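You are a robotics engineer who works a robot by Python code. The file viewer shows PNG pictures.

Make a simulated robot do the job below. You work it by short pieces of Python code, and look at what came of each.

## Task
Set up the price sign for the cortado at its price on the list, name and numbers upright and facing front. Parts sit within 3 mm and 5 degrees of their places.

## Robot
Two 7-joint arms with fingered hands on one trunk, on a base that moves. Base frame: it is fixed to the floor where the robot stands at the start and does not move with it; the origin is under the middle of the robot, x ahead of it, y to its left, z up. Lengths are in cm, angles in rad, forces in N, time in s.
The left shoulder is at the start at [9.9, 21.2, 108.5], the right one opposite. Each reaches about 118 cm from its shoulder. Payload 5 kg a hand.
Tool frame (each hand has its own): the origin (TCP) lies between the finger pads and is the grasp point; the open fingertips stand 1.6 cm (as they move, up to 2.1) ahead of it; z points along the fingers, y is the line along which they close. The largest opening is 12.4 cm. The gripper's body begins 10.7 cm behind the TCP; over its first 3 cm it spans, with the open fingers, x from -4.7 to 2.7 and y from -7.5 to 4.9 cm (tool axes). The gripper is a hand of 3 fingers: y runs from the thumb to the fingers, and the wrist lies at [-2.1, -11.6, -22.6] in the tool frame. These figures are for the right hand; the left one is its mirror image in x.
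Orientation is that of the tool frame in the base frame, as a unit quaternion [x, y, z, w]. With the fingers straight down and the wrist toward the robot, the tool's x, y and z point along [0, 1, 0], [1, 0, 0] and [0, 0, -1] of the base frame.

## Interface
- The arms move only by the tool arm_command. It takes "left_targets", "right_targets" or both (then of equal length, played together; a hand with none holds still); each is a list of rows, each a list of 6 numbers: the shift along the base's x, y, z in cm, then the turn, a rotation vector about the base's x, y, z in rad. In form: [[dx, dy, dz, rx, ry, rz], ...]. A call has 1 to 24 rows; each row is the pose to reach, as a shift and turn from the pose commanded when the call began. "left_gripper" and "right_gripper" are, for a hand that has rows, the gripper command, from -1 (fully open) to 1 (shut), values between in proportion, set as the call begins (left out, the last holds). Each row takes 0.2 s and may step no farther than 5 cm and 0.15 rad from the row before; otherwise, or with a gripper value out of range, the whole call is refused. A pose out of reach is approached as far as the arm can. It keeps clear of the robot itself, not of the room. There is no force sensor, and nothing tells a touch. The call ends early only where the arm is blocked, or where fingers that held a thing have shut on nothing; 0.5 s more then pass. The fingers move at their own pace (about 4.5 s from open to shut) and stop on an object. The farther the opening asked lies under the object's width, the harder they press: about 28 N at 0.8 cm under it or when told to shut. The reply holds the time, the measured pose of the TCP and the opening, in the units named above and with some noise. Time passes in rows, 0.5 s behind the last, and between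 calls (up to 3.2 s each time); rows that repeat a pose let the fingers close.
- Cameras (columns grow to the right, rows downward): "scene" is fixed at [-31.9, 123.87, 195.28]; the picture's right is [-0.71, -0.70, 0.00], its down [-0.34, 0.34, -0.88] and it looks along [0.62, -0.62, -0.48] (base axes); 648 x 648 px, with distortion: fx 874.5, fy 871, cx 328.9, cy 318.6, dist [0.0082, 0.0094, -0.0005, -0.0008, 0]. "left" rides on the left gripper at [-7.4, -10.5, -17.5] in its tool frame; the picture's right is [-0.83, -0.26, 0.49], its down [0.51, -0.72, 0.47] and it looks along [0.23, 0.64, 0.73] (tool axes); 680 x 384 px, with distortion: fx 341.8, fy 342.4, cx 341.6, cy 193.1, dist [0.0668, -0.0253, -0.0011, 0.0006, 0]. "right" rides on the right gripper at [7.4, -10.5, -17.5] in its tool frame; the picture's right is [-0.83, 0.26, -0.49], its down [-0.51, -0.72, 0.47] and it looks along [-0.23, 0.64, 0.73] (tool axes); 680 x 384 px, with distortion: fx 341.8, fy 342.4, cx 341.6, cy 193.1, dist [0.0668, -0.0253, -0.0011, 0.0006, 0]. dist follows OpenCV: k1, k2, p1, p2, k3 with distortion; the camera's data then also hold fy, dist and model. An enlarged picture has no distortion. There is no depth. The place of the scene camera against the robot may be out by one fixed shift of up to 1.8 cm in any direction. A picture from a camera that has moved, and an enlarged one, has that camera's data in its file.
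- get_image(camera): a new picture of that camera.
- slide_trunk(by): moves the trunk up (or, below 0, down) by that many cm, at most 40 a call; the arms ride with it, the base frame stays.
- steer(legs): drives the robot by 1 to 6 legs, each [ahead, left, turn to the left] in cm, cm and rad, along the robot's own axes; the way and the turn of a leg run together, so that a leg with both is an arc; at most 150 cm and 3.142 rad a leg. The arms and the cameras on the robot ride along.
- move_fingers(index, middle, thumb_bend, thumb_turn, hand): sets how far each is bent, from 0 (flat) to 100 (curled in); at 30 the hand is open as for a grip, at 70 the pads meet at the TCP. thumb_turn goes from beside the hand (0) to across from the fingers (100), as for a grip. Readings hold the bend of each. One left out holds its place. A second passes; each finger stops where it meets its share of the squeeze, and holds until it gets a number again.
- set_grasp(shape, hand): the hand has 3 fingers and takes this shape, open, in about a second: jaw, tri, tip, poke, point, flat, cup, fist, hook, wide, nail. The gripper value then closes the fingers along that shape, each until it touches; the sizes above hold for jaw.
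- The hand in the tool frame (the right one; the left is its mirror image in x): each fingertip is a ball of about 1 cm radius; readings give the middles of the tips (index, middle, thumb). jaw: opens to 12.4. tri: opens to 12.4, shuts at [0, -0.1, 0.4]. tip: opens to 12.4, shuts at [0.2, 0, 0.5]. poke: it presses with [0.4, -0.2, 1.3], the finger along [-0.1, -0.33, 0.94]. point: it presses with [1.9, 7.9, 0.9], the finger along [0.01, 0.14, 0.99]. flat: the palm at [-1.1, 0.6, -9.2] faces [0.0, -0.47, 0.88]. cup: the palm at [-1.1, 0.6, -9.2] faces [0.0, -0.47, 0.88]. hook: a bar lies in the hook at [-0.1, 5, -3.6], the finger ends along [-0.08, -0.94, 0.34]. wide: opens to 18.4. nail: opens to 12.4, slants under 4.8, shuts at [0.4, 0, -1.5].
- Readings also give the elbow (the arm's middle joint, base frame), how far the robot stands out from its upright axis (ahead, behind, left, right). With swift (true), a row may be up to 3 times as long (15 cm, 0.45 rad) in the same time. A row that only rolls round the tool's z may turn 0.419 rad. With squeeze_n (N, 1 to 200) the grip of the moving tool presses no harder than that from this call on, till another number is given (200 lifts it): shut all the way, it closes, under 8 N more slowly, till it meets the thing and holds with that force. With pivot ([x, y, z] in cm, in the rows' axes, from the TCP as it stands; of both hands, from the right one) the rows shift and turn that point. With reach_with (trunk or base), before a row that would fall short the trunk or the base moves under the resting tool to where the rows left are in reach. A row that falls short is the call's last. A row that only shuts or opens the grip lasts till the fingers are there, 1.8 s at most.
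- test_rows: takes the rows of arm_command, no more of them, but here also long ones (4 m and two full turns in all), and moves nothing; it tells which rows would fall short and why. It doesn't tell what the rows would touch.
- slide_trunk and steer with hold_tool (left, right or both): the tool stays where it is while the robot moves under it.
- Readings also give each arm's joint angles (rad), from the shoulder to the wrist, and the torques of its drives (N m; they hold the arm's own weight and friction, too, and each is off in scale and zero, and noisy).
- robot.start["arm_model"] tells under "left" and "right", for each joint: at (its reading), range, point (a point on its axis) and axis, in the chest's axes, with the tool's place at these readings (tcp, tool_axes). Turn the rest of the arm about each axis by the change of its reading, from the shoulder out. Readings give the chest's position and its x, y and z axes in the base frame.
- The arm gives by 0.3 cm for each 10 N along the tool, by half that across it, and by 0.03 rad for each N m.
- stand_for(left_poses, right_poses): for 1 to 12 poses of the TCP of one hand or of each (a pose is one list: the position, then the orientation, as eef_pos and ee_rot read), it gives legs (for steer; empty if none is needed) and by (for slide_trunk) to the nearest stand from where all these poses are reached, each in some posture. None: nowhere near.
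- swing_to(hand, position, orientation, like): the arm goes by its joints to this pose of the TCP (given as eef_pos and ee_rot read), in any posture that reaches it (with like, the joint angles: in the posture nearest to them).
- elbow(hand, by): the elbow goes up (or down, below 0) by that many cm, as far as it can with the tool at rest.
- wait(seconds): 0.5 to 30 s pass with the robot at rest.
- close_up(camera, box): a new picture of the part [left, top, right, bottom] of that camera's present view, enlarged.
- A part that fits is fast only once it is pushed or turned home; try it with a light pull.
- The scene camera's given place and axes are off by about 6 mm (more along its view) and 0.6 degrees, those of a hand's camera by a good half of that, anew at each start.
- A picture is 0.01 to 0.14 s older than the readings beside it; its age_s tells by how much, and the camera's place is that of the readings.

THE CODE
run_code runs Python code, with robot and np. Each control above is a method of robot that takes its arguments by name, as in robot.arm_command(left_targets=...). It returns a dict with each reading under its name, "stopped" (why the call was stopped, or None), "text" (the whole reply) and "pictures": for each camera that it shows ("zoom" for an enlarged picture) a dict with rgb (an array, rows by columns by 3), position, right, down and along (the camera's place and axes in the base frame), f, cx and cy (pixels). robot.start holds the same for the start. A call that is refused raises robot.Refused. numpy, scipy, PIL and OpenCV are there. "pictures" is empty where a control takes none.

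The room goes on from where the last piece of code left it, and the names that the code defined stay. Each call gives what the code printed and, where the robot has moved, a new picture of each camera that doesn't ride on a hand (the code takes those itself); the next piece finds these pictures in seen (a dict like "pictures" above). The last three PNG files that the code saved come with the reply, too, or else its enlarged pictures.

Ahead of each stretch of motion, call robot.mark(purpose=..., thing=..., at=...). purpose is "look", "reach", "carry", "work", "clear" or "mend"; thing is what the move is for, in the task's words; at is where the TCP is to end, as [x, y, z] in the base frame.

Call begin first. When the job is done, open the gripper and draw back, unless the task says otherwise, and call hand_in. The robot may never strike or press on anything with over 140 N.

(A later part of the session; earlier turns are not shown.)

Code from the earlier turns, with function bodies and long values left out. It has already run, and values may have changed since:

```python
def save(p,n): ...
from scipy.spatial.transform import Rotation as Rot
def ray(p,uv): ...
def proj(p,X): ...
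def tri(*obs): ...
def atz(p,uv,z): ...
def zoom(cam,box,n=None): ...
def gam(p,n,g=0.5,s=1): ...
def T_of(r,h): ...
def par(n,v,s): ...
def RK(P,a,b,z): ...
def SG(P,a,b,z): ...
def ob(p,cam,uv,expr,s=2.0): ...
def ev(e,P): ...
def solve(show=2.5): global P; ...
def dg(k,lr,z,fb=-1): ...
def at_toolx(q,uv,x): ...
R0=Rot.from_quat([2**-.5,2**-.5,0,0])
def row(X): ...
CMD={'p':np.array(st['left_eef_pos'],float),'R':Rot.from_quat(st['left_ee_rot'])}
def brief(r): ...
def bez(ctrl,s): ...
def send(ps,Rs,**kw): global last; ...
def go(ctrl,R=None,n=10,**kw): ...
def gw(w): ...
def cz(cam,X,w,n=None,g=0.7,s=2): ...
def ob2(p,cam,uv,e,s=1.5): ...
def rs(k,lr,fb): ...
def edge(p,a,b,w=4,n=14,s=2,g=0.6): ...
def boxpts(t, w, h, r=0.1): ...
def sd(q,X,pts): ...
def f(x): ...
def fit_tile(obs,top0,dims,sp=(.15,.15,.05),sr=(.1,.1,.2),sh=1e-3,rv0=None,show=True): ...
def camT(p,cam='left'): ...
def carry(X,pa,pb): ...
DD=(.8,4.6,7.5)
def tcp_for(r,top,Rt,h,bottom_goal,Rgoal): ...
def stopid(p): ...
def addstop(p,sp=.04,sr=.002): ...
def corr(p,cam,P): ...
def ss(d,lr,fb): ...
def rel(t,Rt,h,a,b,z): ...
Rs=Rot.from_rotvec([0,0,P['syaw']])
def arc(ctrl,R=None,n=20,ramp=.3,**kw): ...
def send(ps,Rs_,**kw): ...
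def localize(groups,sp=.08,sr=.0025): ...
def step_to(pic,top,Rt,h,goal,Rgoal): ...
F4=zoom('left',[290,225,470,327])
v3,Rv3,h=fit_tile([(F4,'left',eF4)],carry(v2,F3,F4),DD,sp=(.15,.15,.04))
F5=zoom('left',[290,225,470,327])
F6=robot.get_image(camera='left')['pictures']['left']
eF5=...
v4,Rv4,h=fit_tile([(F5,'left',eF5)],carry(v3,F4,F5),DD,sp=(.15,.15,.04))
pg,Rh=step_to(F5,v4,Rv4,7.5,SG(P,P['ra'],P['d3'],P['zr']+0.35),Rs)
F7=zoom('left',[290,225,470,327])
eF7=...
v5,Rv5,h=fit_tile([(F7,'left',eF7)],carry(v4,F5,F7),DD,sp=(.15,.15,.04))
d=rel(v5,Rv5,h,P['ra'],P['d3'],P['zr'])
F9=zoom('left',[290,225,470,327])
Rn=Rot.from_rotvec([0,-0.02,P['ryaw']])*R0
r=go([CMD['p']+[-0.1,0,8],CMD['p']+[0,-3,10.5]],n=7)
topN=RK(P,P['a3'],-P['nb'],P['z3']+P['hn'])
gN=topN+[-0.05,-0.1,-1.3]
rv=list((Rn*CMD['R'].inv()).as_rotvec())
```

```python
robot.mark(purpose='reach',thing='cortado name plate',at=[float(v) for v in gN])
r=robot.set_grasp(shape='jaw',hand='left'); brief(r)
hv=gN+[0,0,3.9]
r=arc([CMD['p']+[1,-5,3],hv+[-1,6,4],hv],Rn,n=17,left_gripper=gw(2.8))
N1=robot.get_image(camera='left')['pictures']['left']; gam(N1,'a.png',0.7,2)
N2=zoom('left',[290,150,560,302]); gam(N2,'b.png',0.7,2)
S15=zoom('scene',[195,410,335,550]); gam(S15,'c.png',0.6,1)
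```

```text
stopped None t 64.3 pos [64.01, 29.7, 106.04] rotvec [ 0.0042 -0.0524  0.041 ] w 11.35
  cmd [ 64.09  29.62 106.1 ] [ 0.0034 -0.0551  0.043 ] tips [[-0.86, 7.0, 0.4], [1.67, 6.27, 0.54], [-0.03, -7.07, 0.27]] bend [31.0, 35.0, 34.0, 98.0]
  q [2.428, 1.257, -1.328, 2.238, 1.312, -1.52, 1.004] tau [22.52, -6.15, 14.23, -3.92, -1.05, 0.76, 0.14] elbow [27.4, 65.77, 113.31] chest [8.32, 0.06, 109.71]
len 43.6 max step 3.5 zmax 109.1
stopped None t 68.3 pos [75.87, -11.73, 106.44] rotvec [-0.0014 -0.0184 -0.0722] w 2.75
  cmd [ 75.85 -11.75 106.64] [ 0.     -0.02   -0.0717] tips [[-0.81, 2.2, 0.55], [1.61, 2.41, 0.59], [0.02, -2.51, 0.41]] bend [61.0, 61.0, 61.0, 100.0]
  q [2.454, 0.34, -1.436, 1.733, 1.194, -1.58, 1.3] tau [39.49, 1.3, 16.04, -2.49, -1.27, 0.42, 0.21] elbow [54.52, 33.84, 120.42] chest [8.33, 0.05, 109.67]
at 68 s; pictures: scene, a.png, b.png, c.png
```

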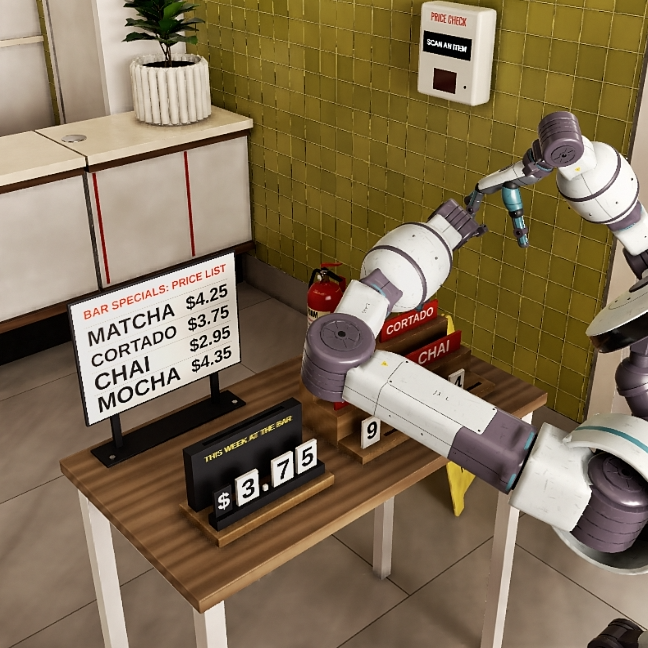

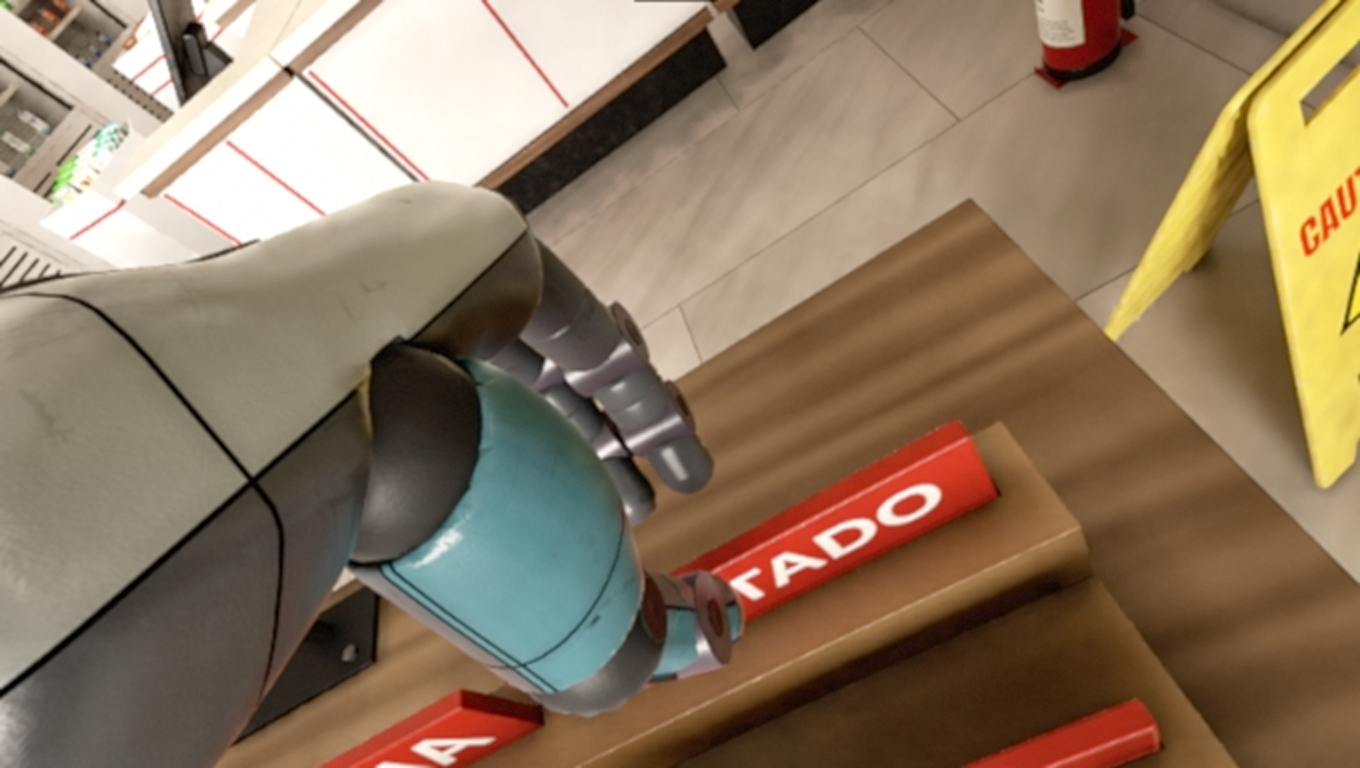

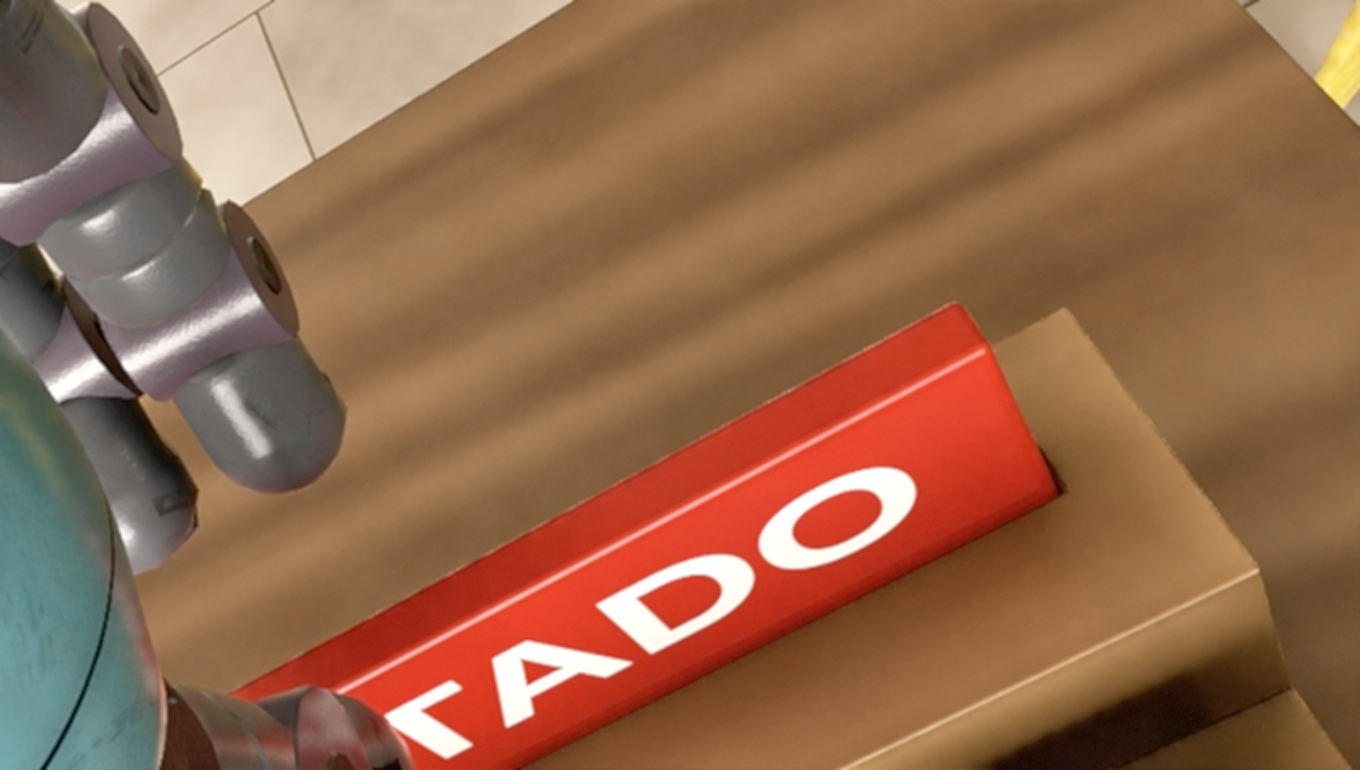

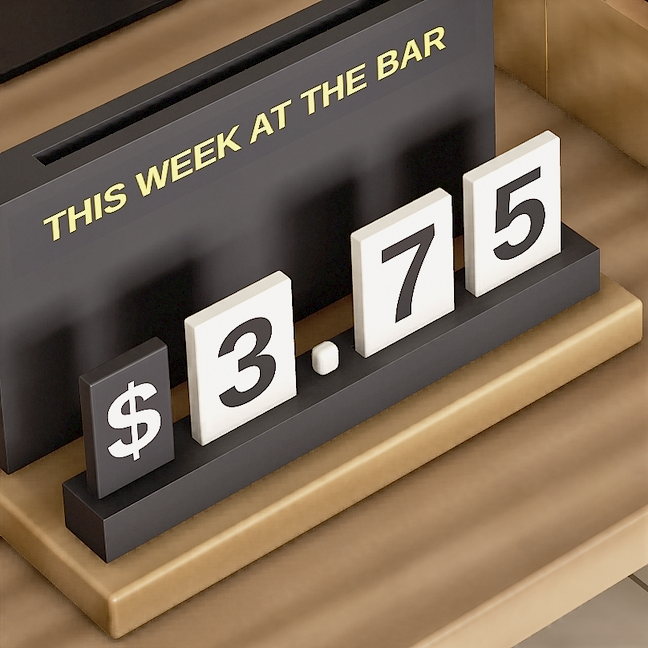

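```python
DN=(.8,18.0,5.8)
HR2=robot.get_image(camera='right')['pictures']['right']; gam(HR2,'c.png',0.7)
eN2=np.vstack([edge(N2,(250,686),(935,309)),edge(N2,(966,312),(988,343),n=4),edge(N2,(997,362),(1035,440),n=6)])
w1,Rw1,_=fit_tile([(N2,'left',eN2)],topN,DN,sp=(.3,.3,.02),sr=(.003,.02,.01)); print(topN)
g=CMD['p']+(w1+[-0.03,-0.15,-1.35]-np.array(last['left_eef_pos'])); print(g-CMD['p'])
assert np.abs((g-CMD['p'])[:2]).max()<.5
r=go([g],n=6)
r=send([g],[CMD['R']],left_gripper=1,squeeze_n=12)
N3=zoom('left',[290,150,560,302]); gam(N3,'a.png',0.7,2)
S16=zoom('scene',[365,265,473,373]); gam(S16,'b.png',0.7,1)
```

```text
top [ 75.899 -11.533 104.037] rv [-0.0002  0.0025 -0.0727] h 5.8 sd [0.014 0.007 0.02  0.003 0.017 0.002 0.001] rms px 0.12
[ 75.90404929 -11.64771517 104.03689732]
[-1.41859750e-03  4.71030546e-02 -3.75311381e+00]
stopped None t 69.8 pos [75.88, -11.6, 102.79] rotvec [-0.0028 -0.0198 -0.0722] w 2.75
  cmd [ 75.85 -11.7  102.88] [ 0.     -0.02   -0.0717] tips [[-0.81, 2.2, 0.55], [1.61, 2.41, 0.59], [0.02, -2.51, 0.41]] bend [61.0, 61.0, 61.0, 100.0]
  q [2.407, 0.347, -1.456, 1.768, 1.143, -1.562, 1.332] tau [39.32, 0.18, 16.17, -3.83, -1.31, 0.15, 0.34] elbow [55.23, 34.05, 118.08] chest [8.33, 0.07, 109.67]
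stopped None t 71.6 pos [75.89, -11.62, 102.81] rotvec [-0.0028 -0.0198 -0.0693] w 0.25
  cmd [ 75.85 -11.7  102.88] [ 0.     -0.02   -0.0717] tips [[-0.88, 0.94, 0.48], [1.67, 1.01, 0.47], [0.02, -1.49, 0.25]] bend [70.0, 70.0, 68.0, 100.0]
  q [2.407, 0.347, -1.456, 1.768, 1.143, -1.562, 1.332] tau [39.17, -0.46, 17.04, -1.72, -0.84, 0.27, 0.11] elbow [55.23, 34.05, 118.08] chest [8.34, 0.06, 109.67]
at 72 s; pictures: scene, c.png, a.png, b.png
```

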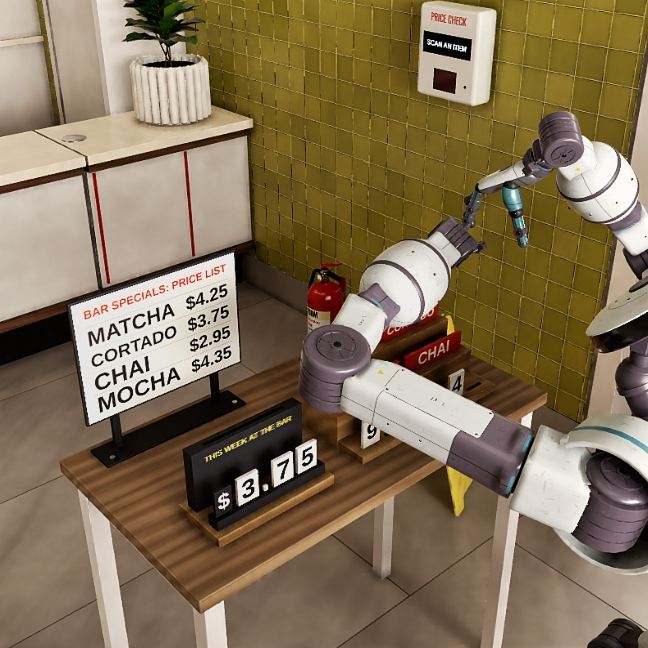

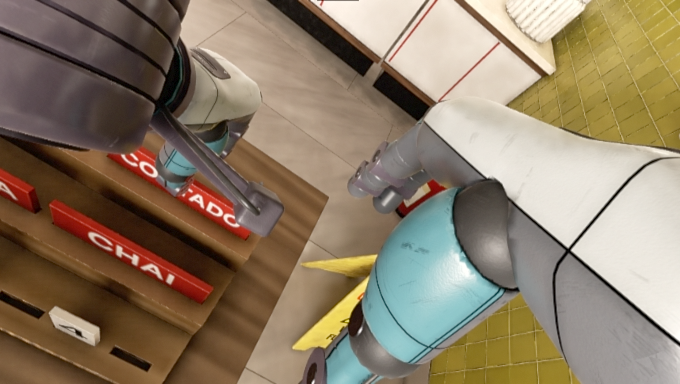

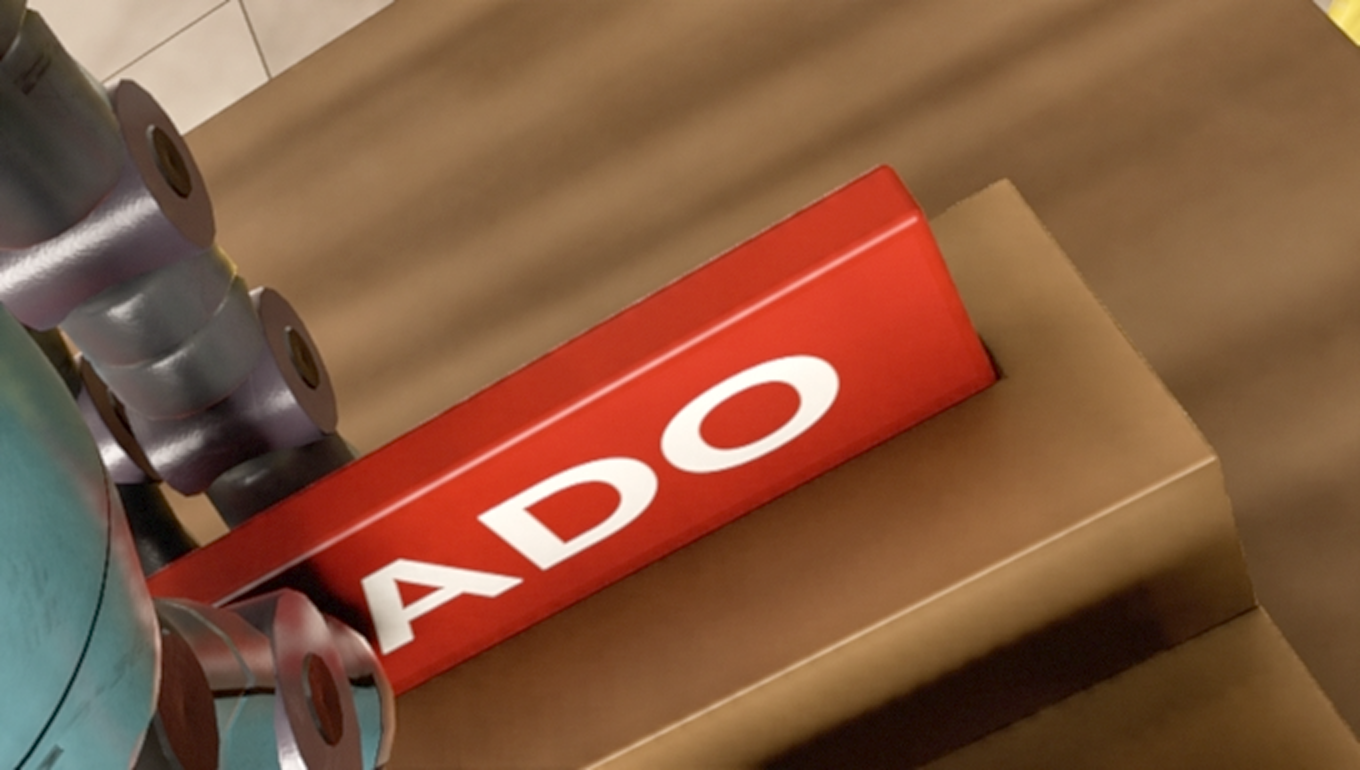

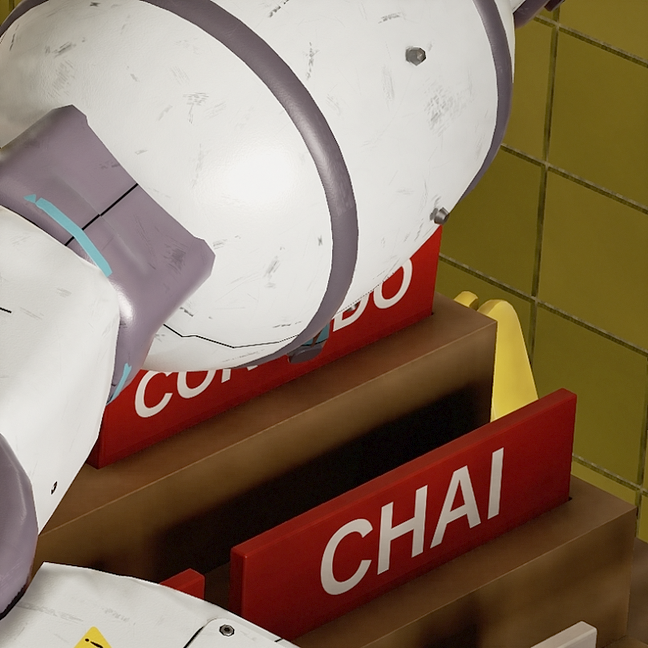

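```python
localize([(N3,[((1004,377),'R(a3-rsw,-nb-nsl,z3)'),((1218,456),'R(s3,-rw,z3)'),((1257,606),'R(s3,-rw,z2)'),((1007,176),'R(2*a3-s3,-rw,z3)')])])
eN3=np.vstack([edge(N3,(165,567),(868,172)),edge(N3,(897,174),(920,210),n=4),edge(N3,(930,228),(973,322),n=6)])
w2,Rw2,_=fit_tile([(N3,'left',eN3)],topN,DN,sp=(.3,.3,.02),sr=(.003,.03,.01))
robot.mark(purpose='carry',thing='cortado name plate',at=[float(v) for v in SG(P,0,0,P['zs']+2.8)])
r=go([CMD['p']+[0,0,7.4]],n=9)
N4=zoom('left',[290,150,560,302]); gam(N4,'a.png',0.7,2)
N5=cz('right',topN+[0,-4,3.5],200,'b.png',0.7,2)
N6=cz('left',RK(P,P['a3'],-P['nb']-7,P['z3']),150,'c.png',0.5,2)
```

```text
before [  3.4  -3.   -1.8  -3.5  -1.4  -6.  -12.2 -16.3]
after [ 7.   3.7 -0.1  3.3  0.1  0.1 -7.9 -8. ] [-0.1304 -0.0386 -0.3255  0.0031 -0.0034 -0.0057]
top [ 75.703 -11.603 104.036] rv [ 0.0011 -0.024  -0.0679] h 5.8 sd [0.017 0.007 0.02  0.003 0.021 0.002 0.001] rms px 0.3
stopped None t 73.7 pos [75.82, -11.57, 110.15] rotvec [-0.0028 -0.0198 -0.0722] w 0.2
  cmd [ 75.85 -11.7  110.28] [ 0.     -0.02   -0.0717] tips [[-0.88, 0.94, 0.48], [1.67, 1.01, 0.47], [0.0, -1.41, 0.48]] bend [70.0, 70.0, 68.0, 100.0]
  q [2.489, 0.33, -1.408, 1.698, 1.23, -1.606, 1.271] tau [40.26, 0.07, 16.64, -3.22, -1.05, 0.45, 0.19] elbow [54.44, 33.23, 122.39] chest [8.32, 0.06, 109.69]
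at 74 s; pictures: scene, a.png, b.png, c.png
```

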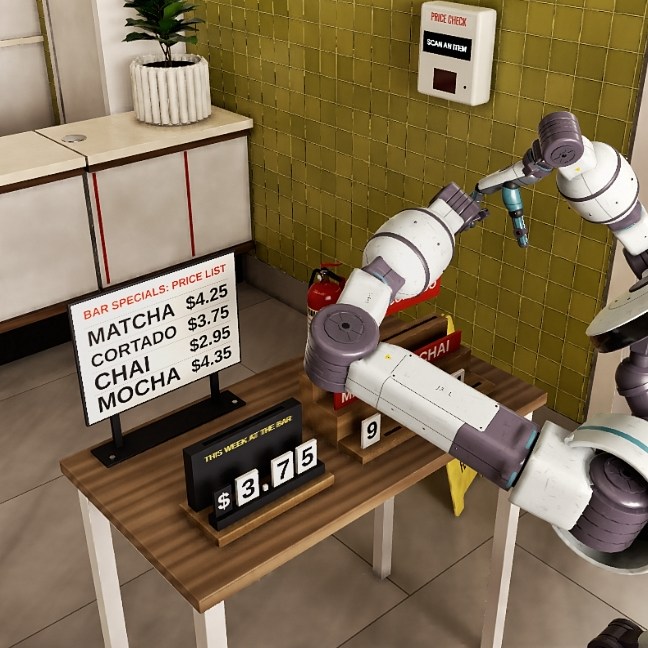

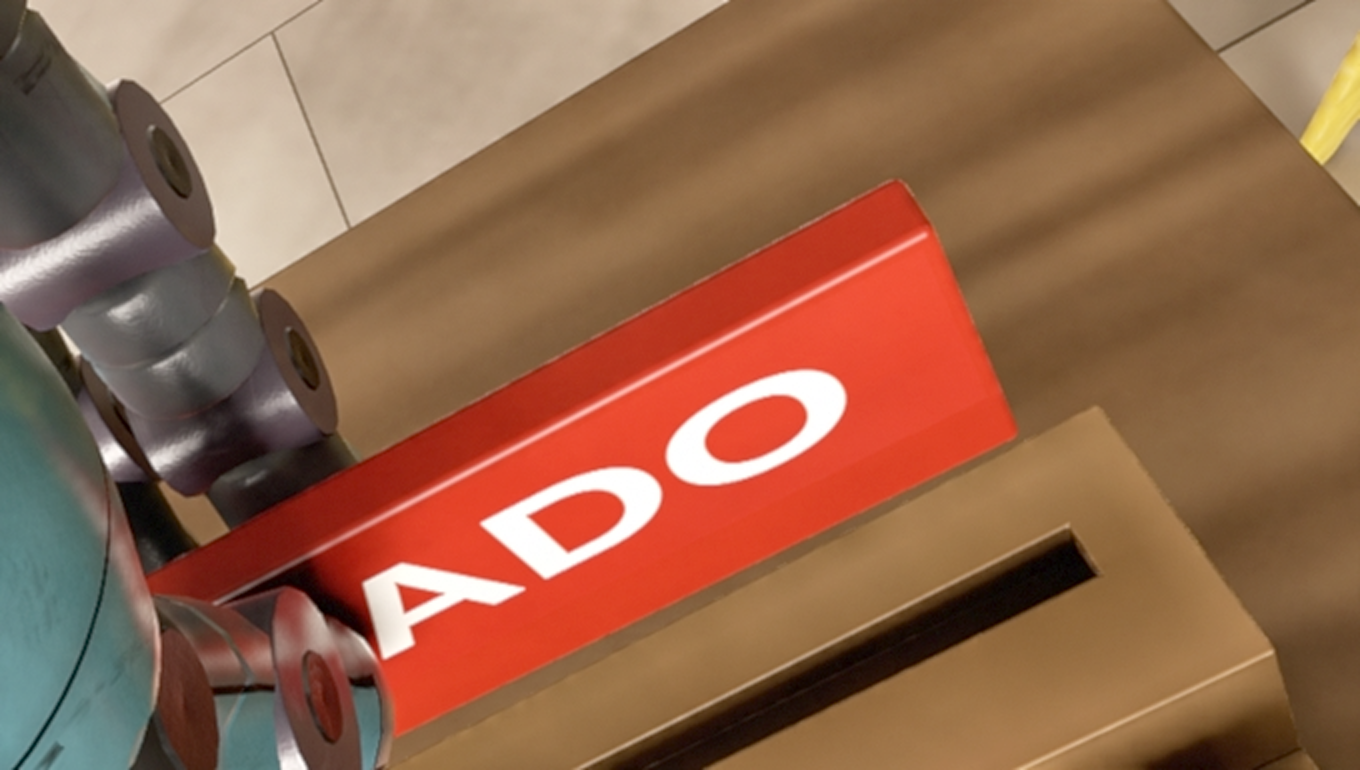

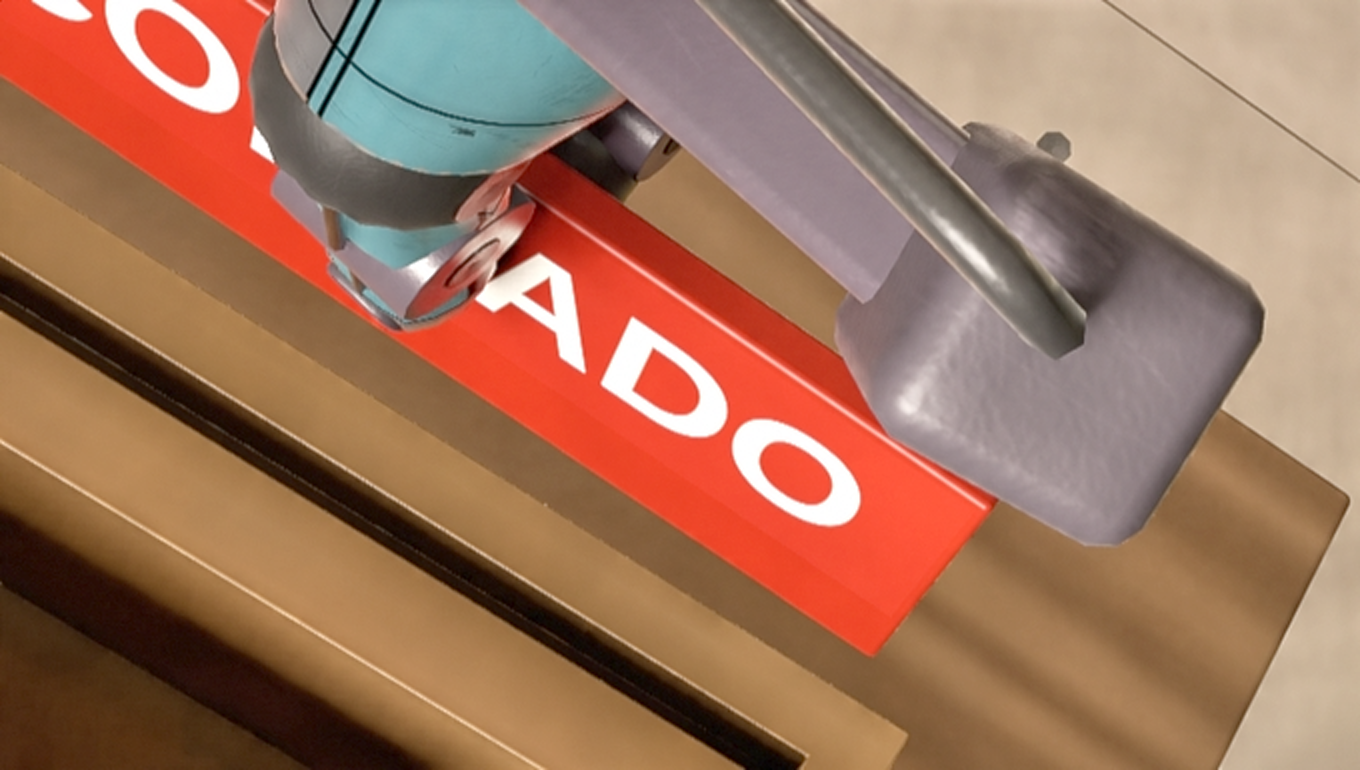

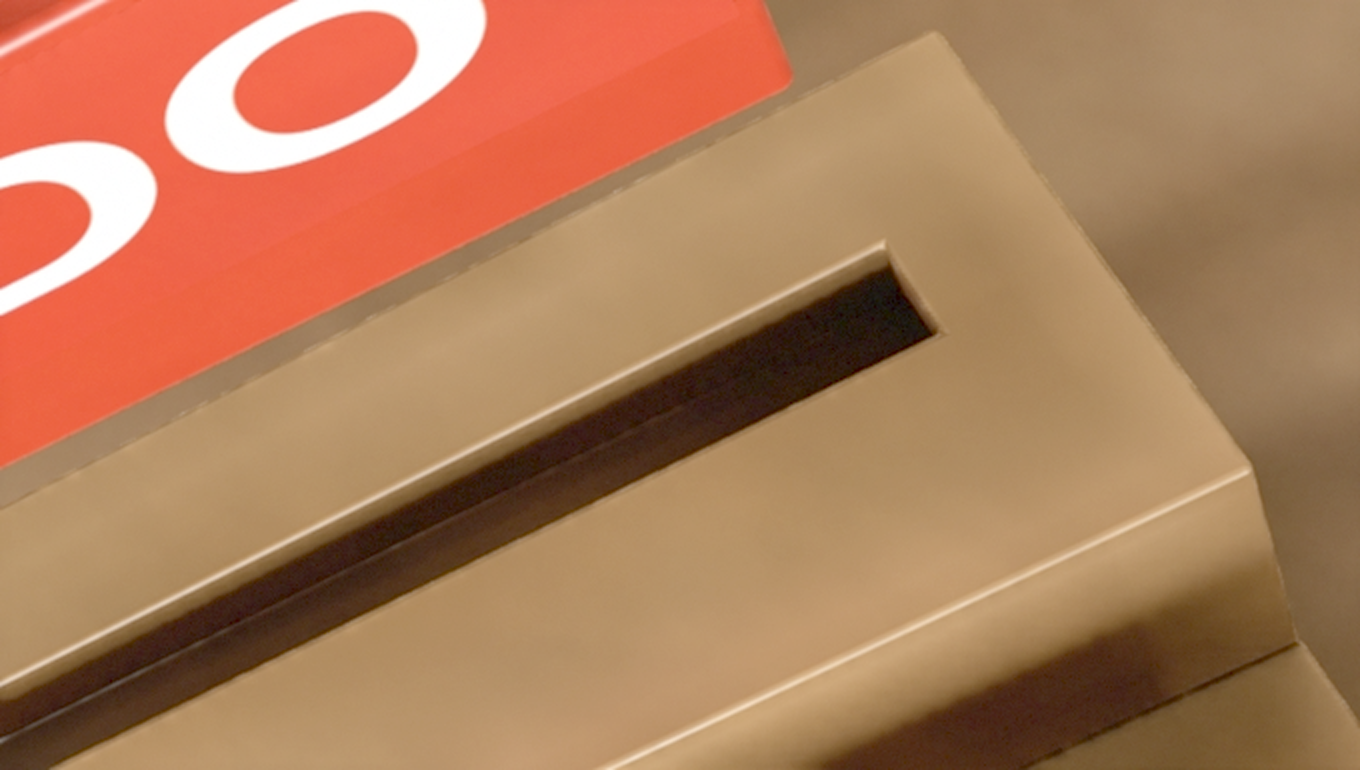

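```python
localize([(N3,[((1004,377),'R(a3-rsw,-nb-nsl,z3)'),((1218,456),'R(s3-.05,-rw,z3)'),((1257,606),'R(s3-.05,-rw,z2)')])])
w2,Rw2,_=fit_tile([(N3,'left',eN3)],topN,DN,sp=(.3,.3,.02),sr=(.003,.03,.01))
localize([(N6,[((885,241),'R(a3+rsw,-nb-nsl,z3)'),((945,334),'R(a3-rsw,-nb-nsl,z3)'),((1252,466),'R(s3-.05,-rw,z3)'),((1298,642),'R(s3-.05,-rw,z2)')])])
eN4=np.vstack([edge(N4,(165,566),(880,186)),edge(N4,(908,188),(931,224),n=4),edge(N4,(941,243),(1012,418),n=10),edge(N4,(1000,445),(410,730))])
eN5=np.vstack([edge(N5,(10,82),(310,285)),edge(N5,(430,364),(860,650)),edge(N5,(888,642),(990,513),n=8),edge(N5,(635,210),(825,345),n=8)])
print(carry(w2,N3,N4))
w3,Rw3,hN=fit_tile([(N4,'left',eN4)],carry(w2,N3,N4),DN,sp=(.1,.05,.03),sh=.5)
w3,Rw3,hN=fit_tile([(N4,'left',eN4),(N5,'right',eN5)],carry(w2,N3,N4),DN,sp=(.1,.05,.03),sh=.5)
w3,Rw3,hN=fit_tile([(N4,'left',eN4)],carry(w2,N3,N4),DN,sp=(.1,.05,.03))
q=corr(N6,'left',P)
for dd in (0,1,1.2,1.4): print(dd,(proj(q,[RK(P,P['a3']+.45,-P['nb']+b,P['z3']-dd) for b in (0,-1,-4)])*2).round(0).tolist())
S17=zoom('scene',[375,255,483,363]); gam(S17,'b.png',0.7,2)
```

```text
before [ 3.4 -3.  -0.1 -1.3  0.1 -3.9]
after [ 2.  -0.5 -1.2  1.3 -0.5 -1. ] [0.0582 0.0012 0.0678 0.0021 0.0001 0.0002]
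top [ 75.571 -11.629 104.036] rv [ 0.0017 -0.0296 -0.0737] h 5.8 sd [0.017 0.006 0.02  0.003 0.021 0.002 0.001] rms px 0.3
before [ 6.  -7.   6.8 -8.4  6.8 -4.4  4.9 -8.6]
after [-0.2 -0.   0.5 -1.4  0.3  2.6 -0.6 -1.4] [ 0.0691  0.0046 -0.0179  0.0038  0.0005 -0.    ]
[ 75.57584845 -11.53554924 111.27708653]
top [ 75.566 -11.546 111.278] rv [ 0.007  -0.0403 -0.0975] h 5.64 sd [0.024 0.009 0.029 0.007 0.034 0.003 0.412] rms px 0.15
top [ 75.568 -11.555 111.278] rv [ 0.0048 -0.0516 -0.0979] h 5.798 sd [0.02  0.007 0.028 0.002 0.006 0.001 0.058] rms px 0.47
top [ 75.562 -11.544 111.277] rv [ 0.0045 -0.0531 -0.0985] h 5.8 sd [0.021 0.007 0.029 0.002 0.002 0.002 0.001] rms px 0.16
0 [[-30.0, 700.0], [64.0, 653.0], [355.0, 507.0]]
1 [[10.0, 727.0], [101.0, 681.0], [386.0, 540.0]]
1.2 [[17.0, 732.0], [109.0, 686.0], [392.0, 546.0]]
1.4 [[25.0, 737.0], [116.0, 692.0], [398.0, 552.0]]
at 74 s; pictures: b.png
```

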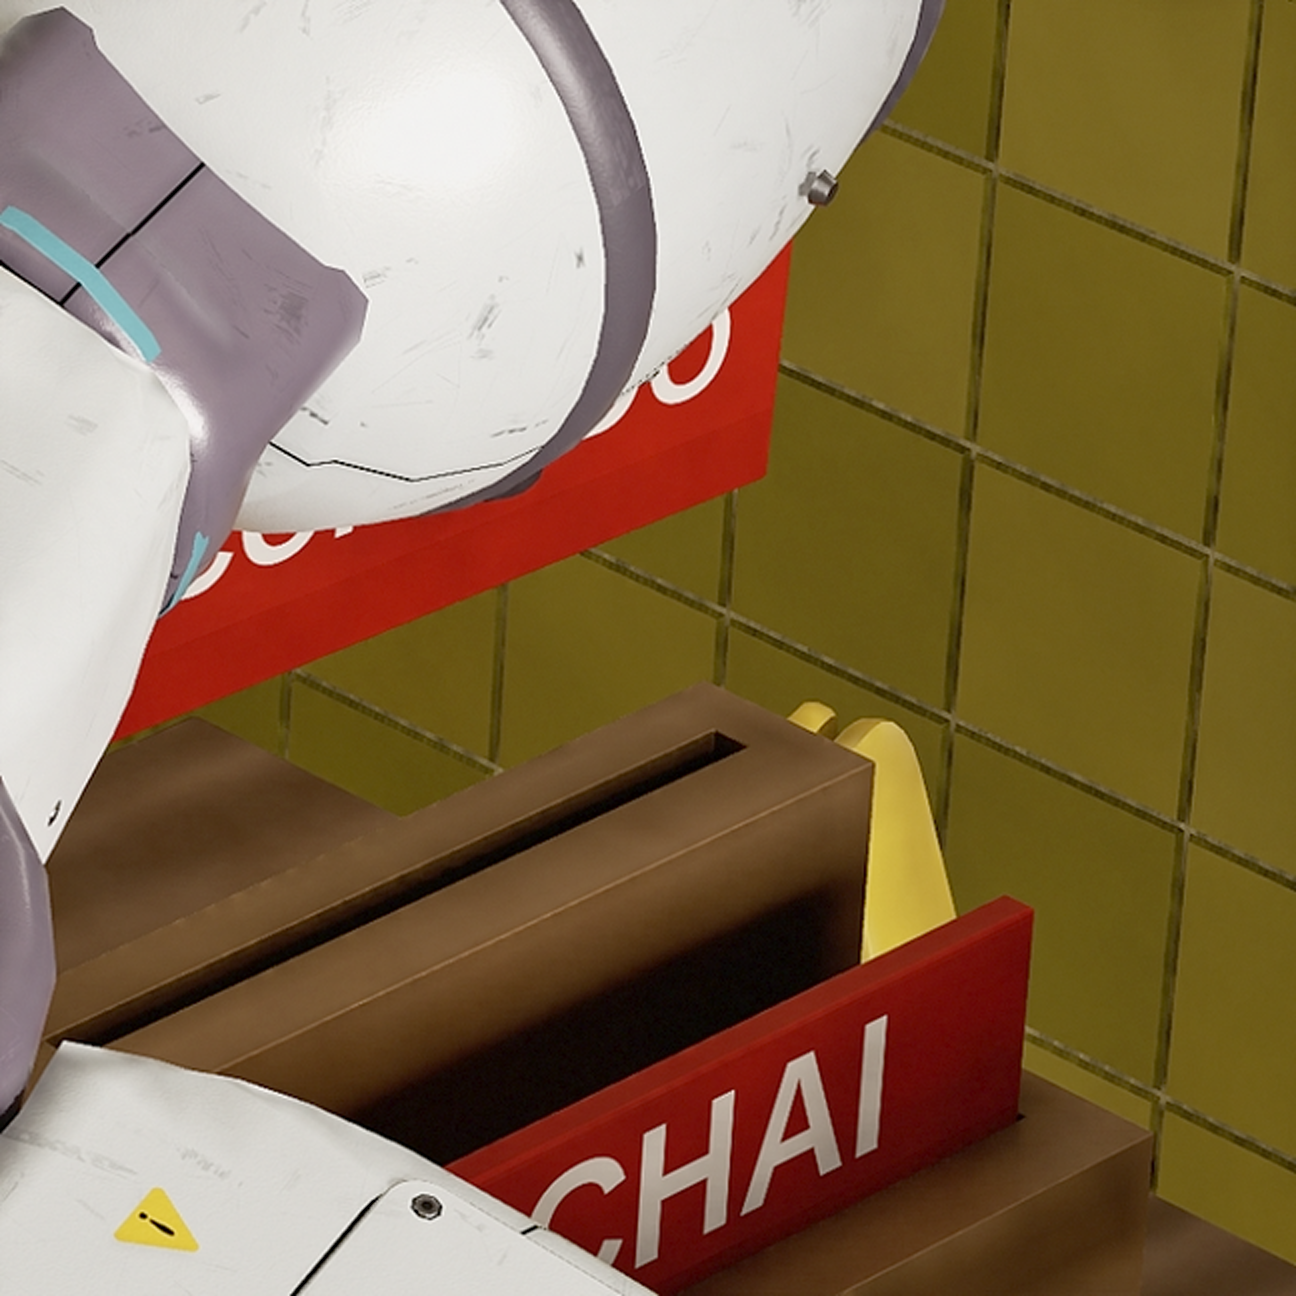

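```python
eS17=np.vstack([edge(S17,(130,735),(750,483),n=24),edge(S17,(768,460),(790,260))])
w3,Rw3,hN=fit_tile([(N4,'left',eN4),(N5,'right',eN5[::3]),(S17,'scene',eS17)],carry(w2,N3,N4),DN,sp=(.1,.1,.05))
pg,Rh=step_to(N4,w3,Rw3,5.8,SG(P,0,0,P['zs']+1.5),Rs); print(pg,(Rh*R0.inv()).as_rotvec())
r=arc([CMD['p']+[-1.5,15,0.8],pg+[0,-3,4],pg],Rh,n=21,ramp=.4)
N7=zoom('left',[290,150,590,319]); gam(N7,'a.png',0.5,2)
N8=robot.get_image(camera='left')['pictures']['left']; gam(N8,'c.png',0.5,2)
S18=zoom('scene',[178,365,286,473]); gam(S18,'b.png',0.5,2)
```

```text
top [ 75.469 -11.541 111.417] rv [ 0.0116 -0.0572 -0.0923] h 5.8 sd [0.01  0.005 0.01  0.001 0.001 0.001 0.001] rms px 0.64
[ 71.56729269  40.75019348 108.09435033] [-0.01134959  0.03720783 -0.05167231]
len 53.1 max step 3.92 zmax 111.0
stopped None t 78.3 pos [71.47, 40.85, 108.08] rotvec [-0.0085  0.0339 -0.0509] w 0.31
  cmd [ 71.57  40.75 108.09] [-0.0113  0.0372 -0.0517] tips [[-0.79, 0.96, 0.54], [1.67, 1.01, 0.47], [0.1, -1.41, 0.36]] bend [70.0, 70.0, 67.0, 100.0]
  q [2.388, 1.267, -1.299, 1.881, 1.443, -1.461, 0.565] tau [25.11, -7.12, 16.98, -1.52, -0.67, 0.99, 0.2] elbow [27.0, 65.94, 112.99] chest [8.39, -0.03, 109.8]
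at 78 s; pictures: scene, a.png, c.png, b.png
```

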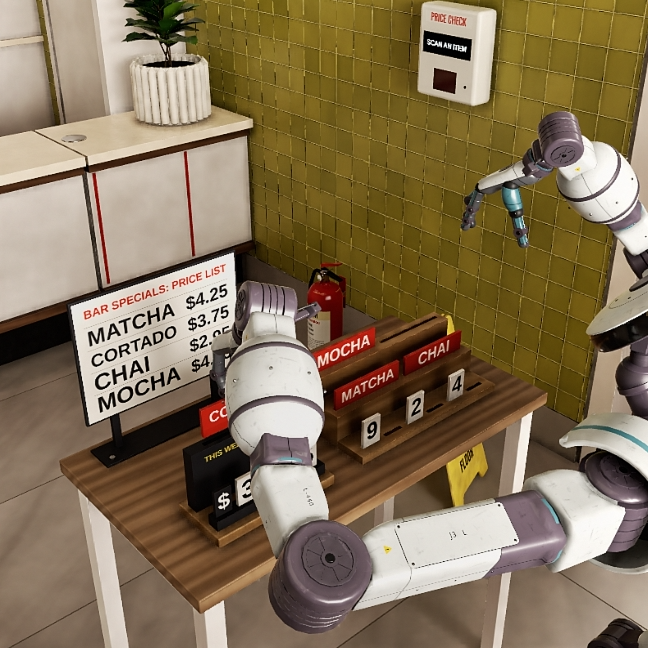

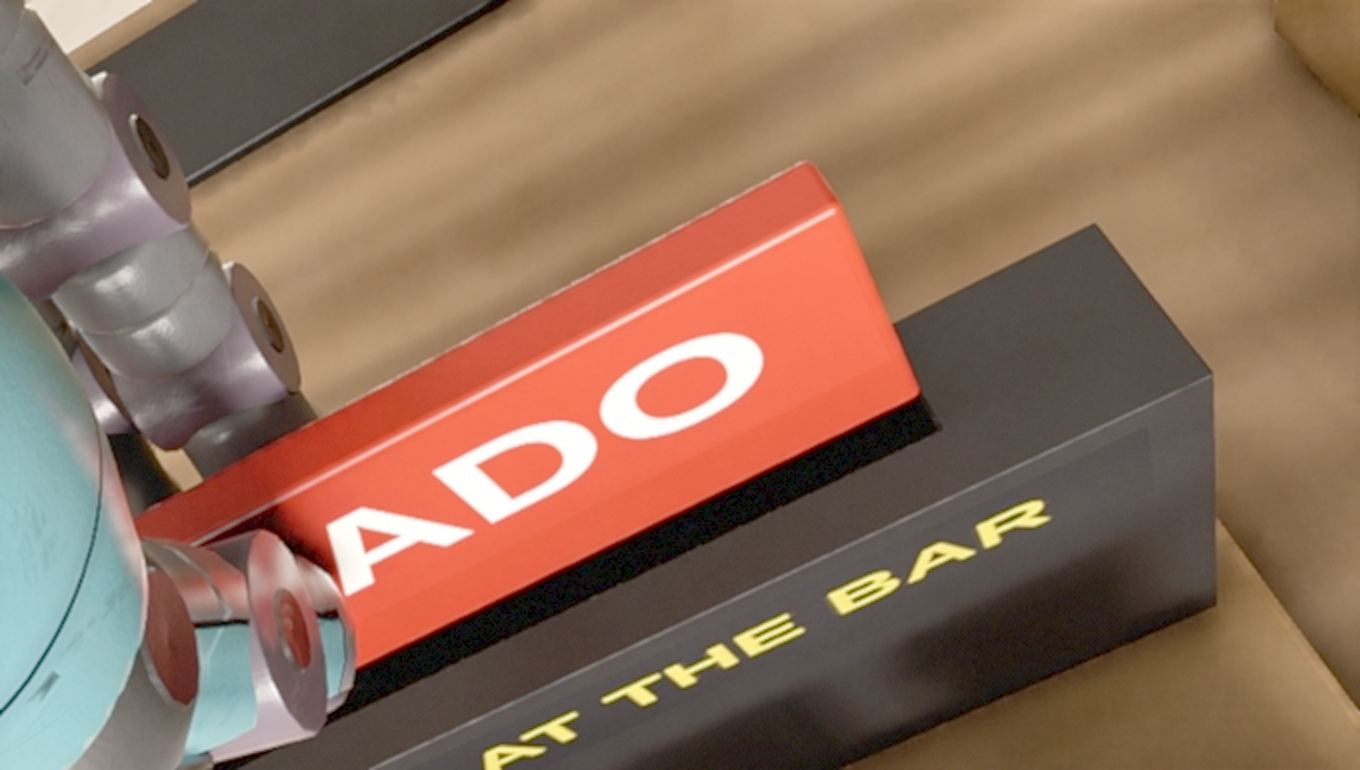

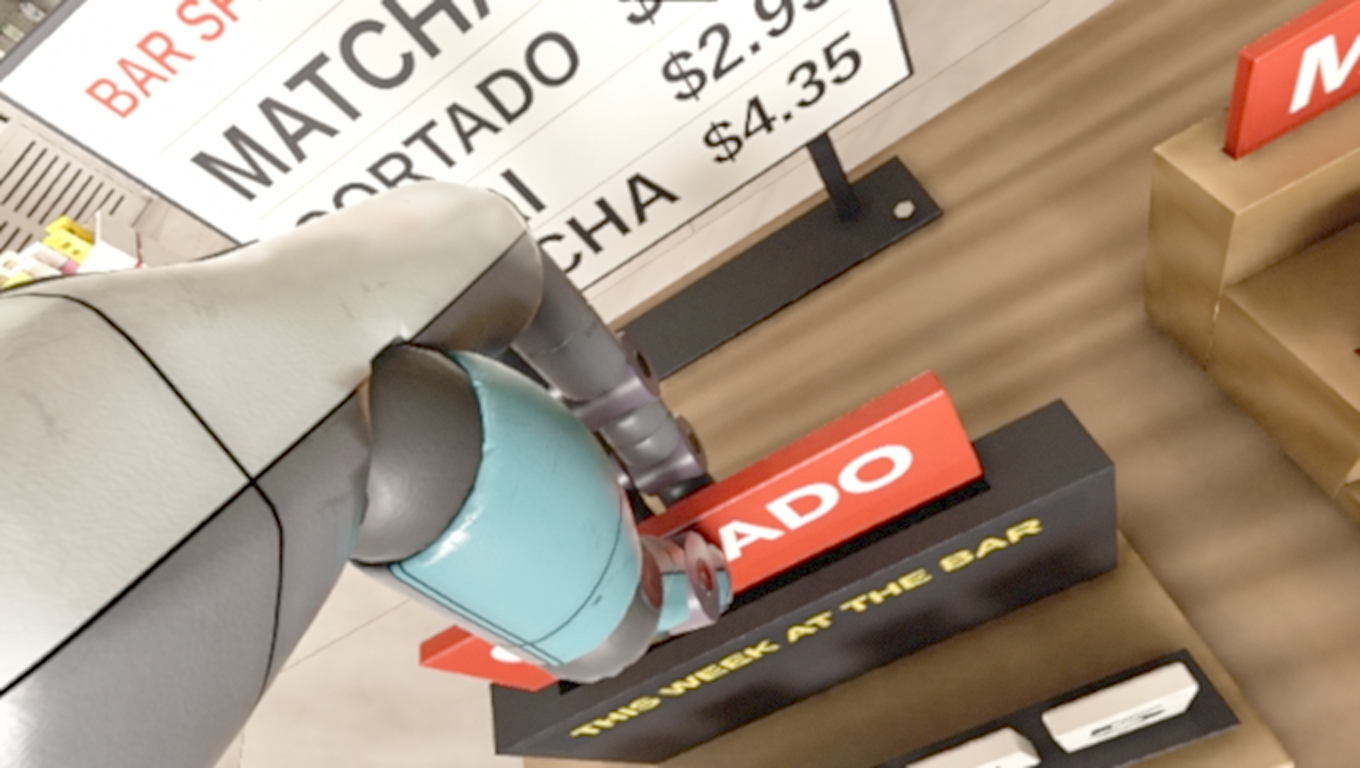

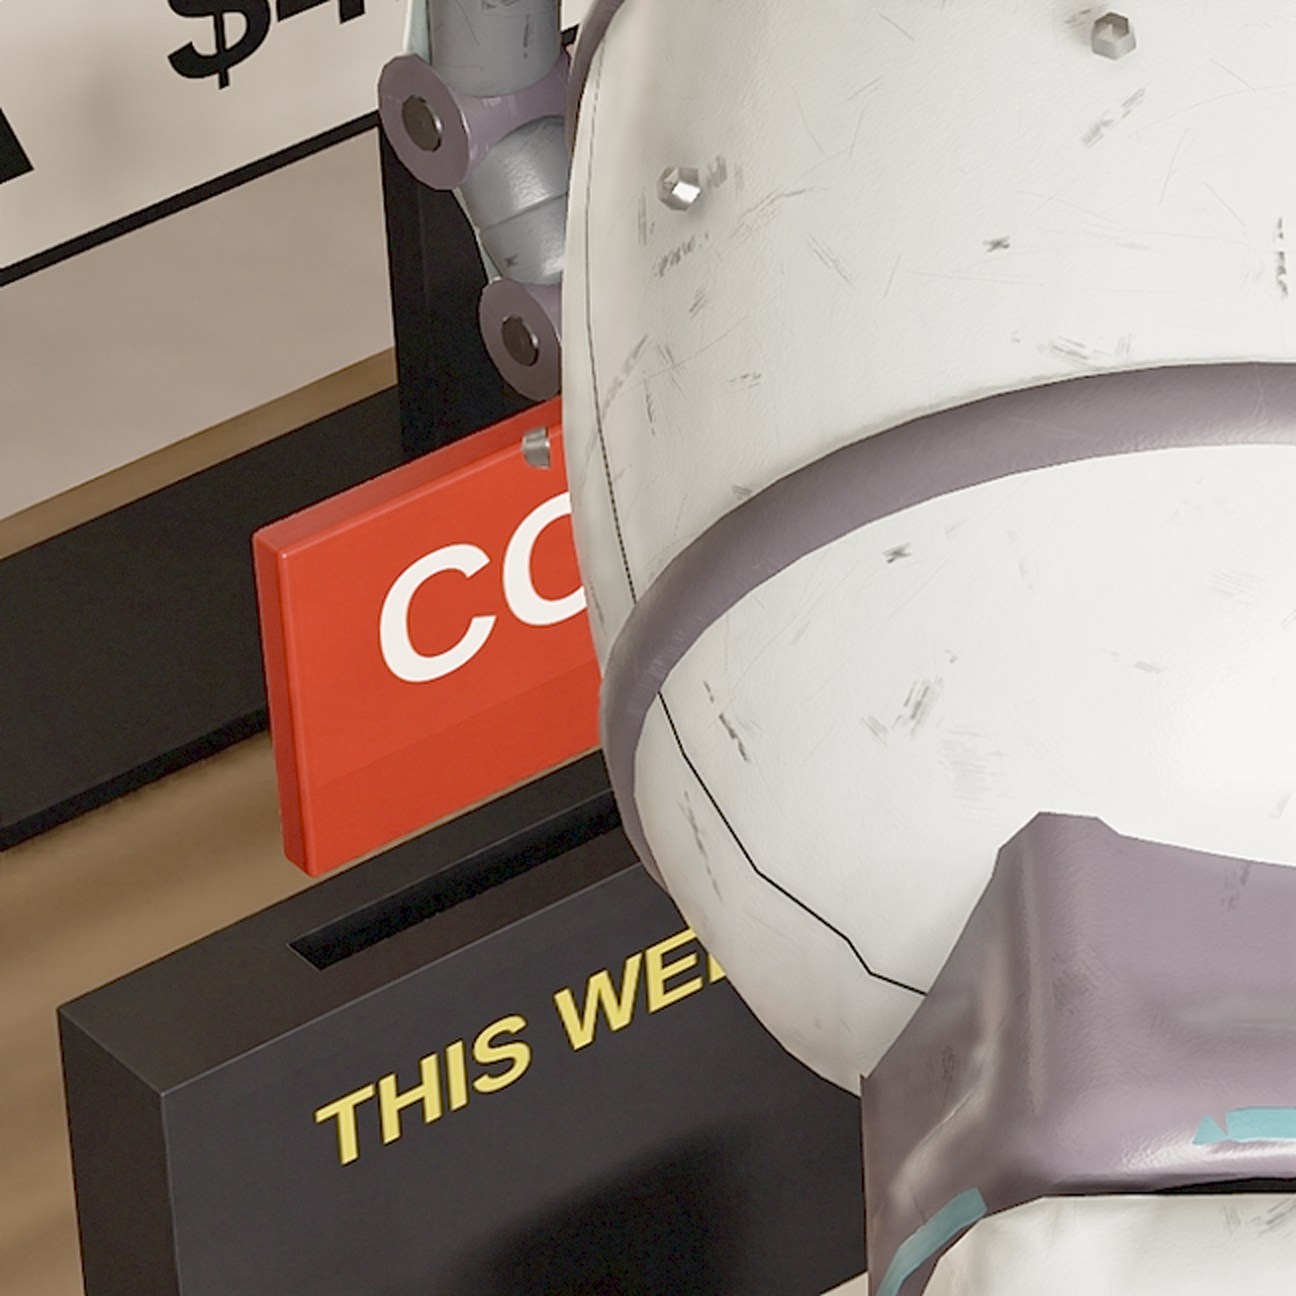

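```python
N9=zoom('left',[195,299,345,384]); gam(N9,'a.png',0.45,2)
N10=zoom('left',[410,175,610,288]); gam(N10,'b.png',0.45,2)
```

```text
at 78 s; pictures: a.png, b.png
```

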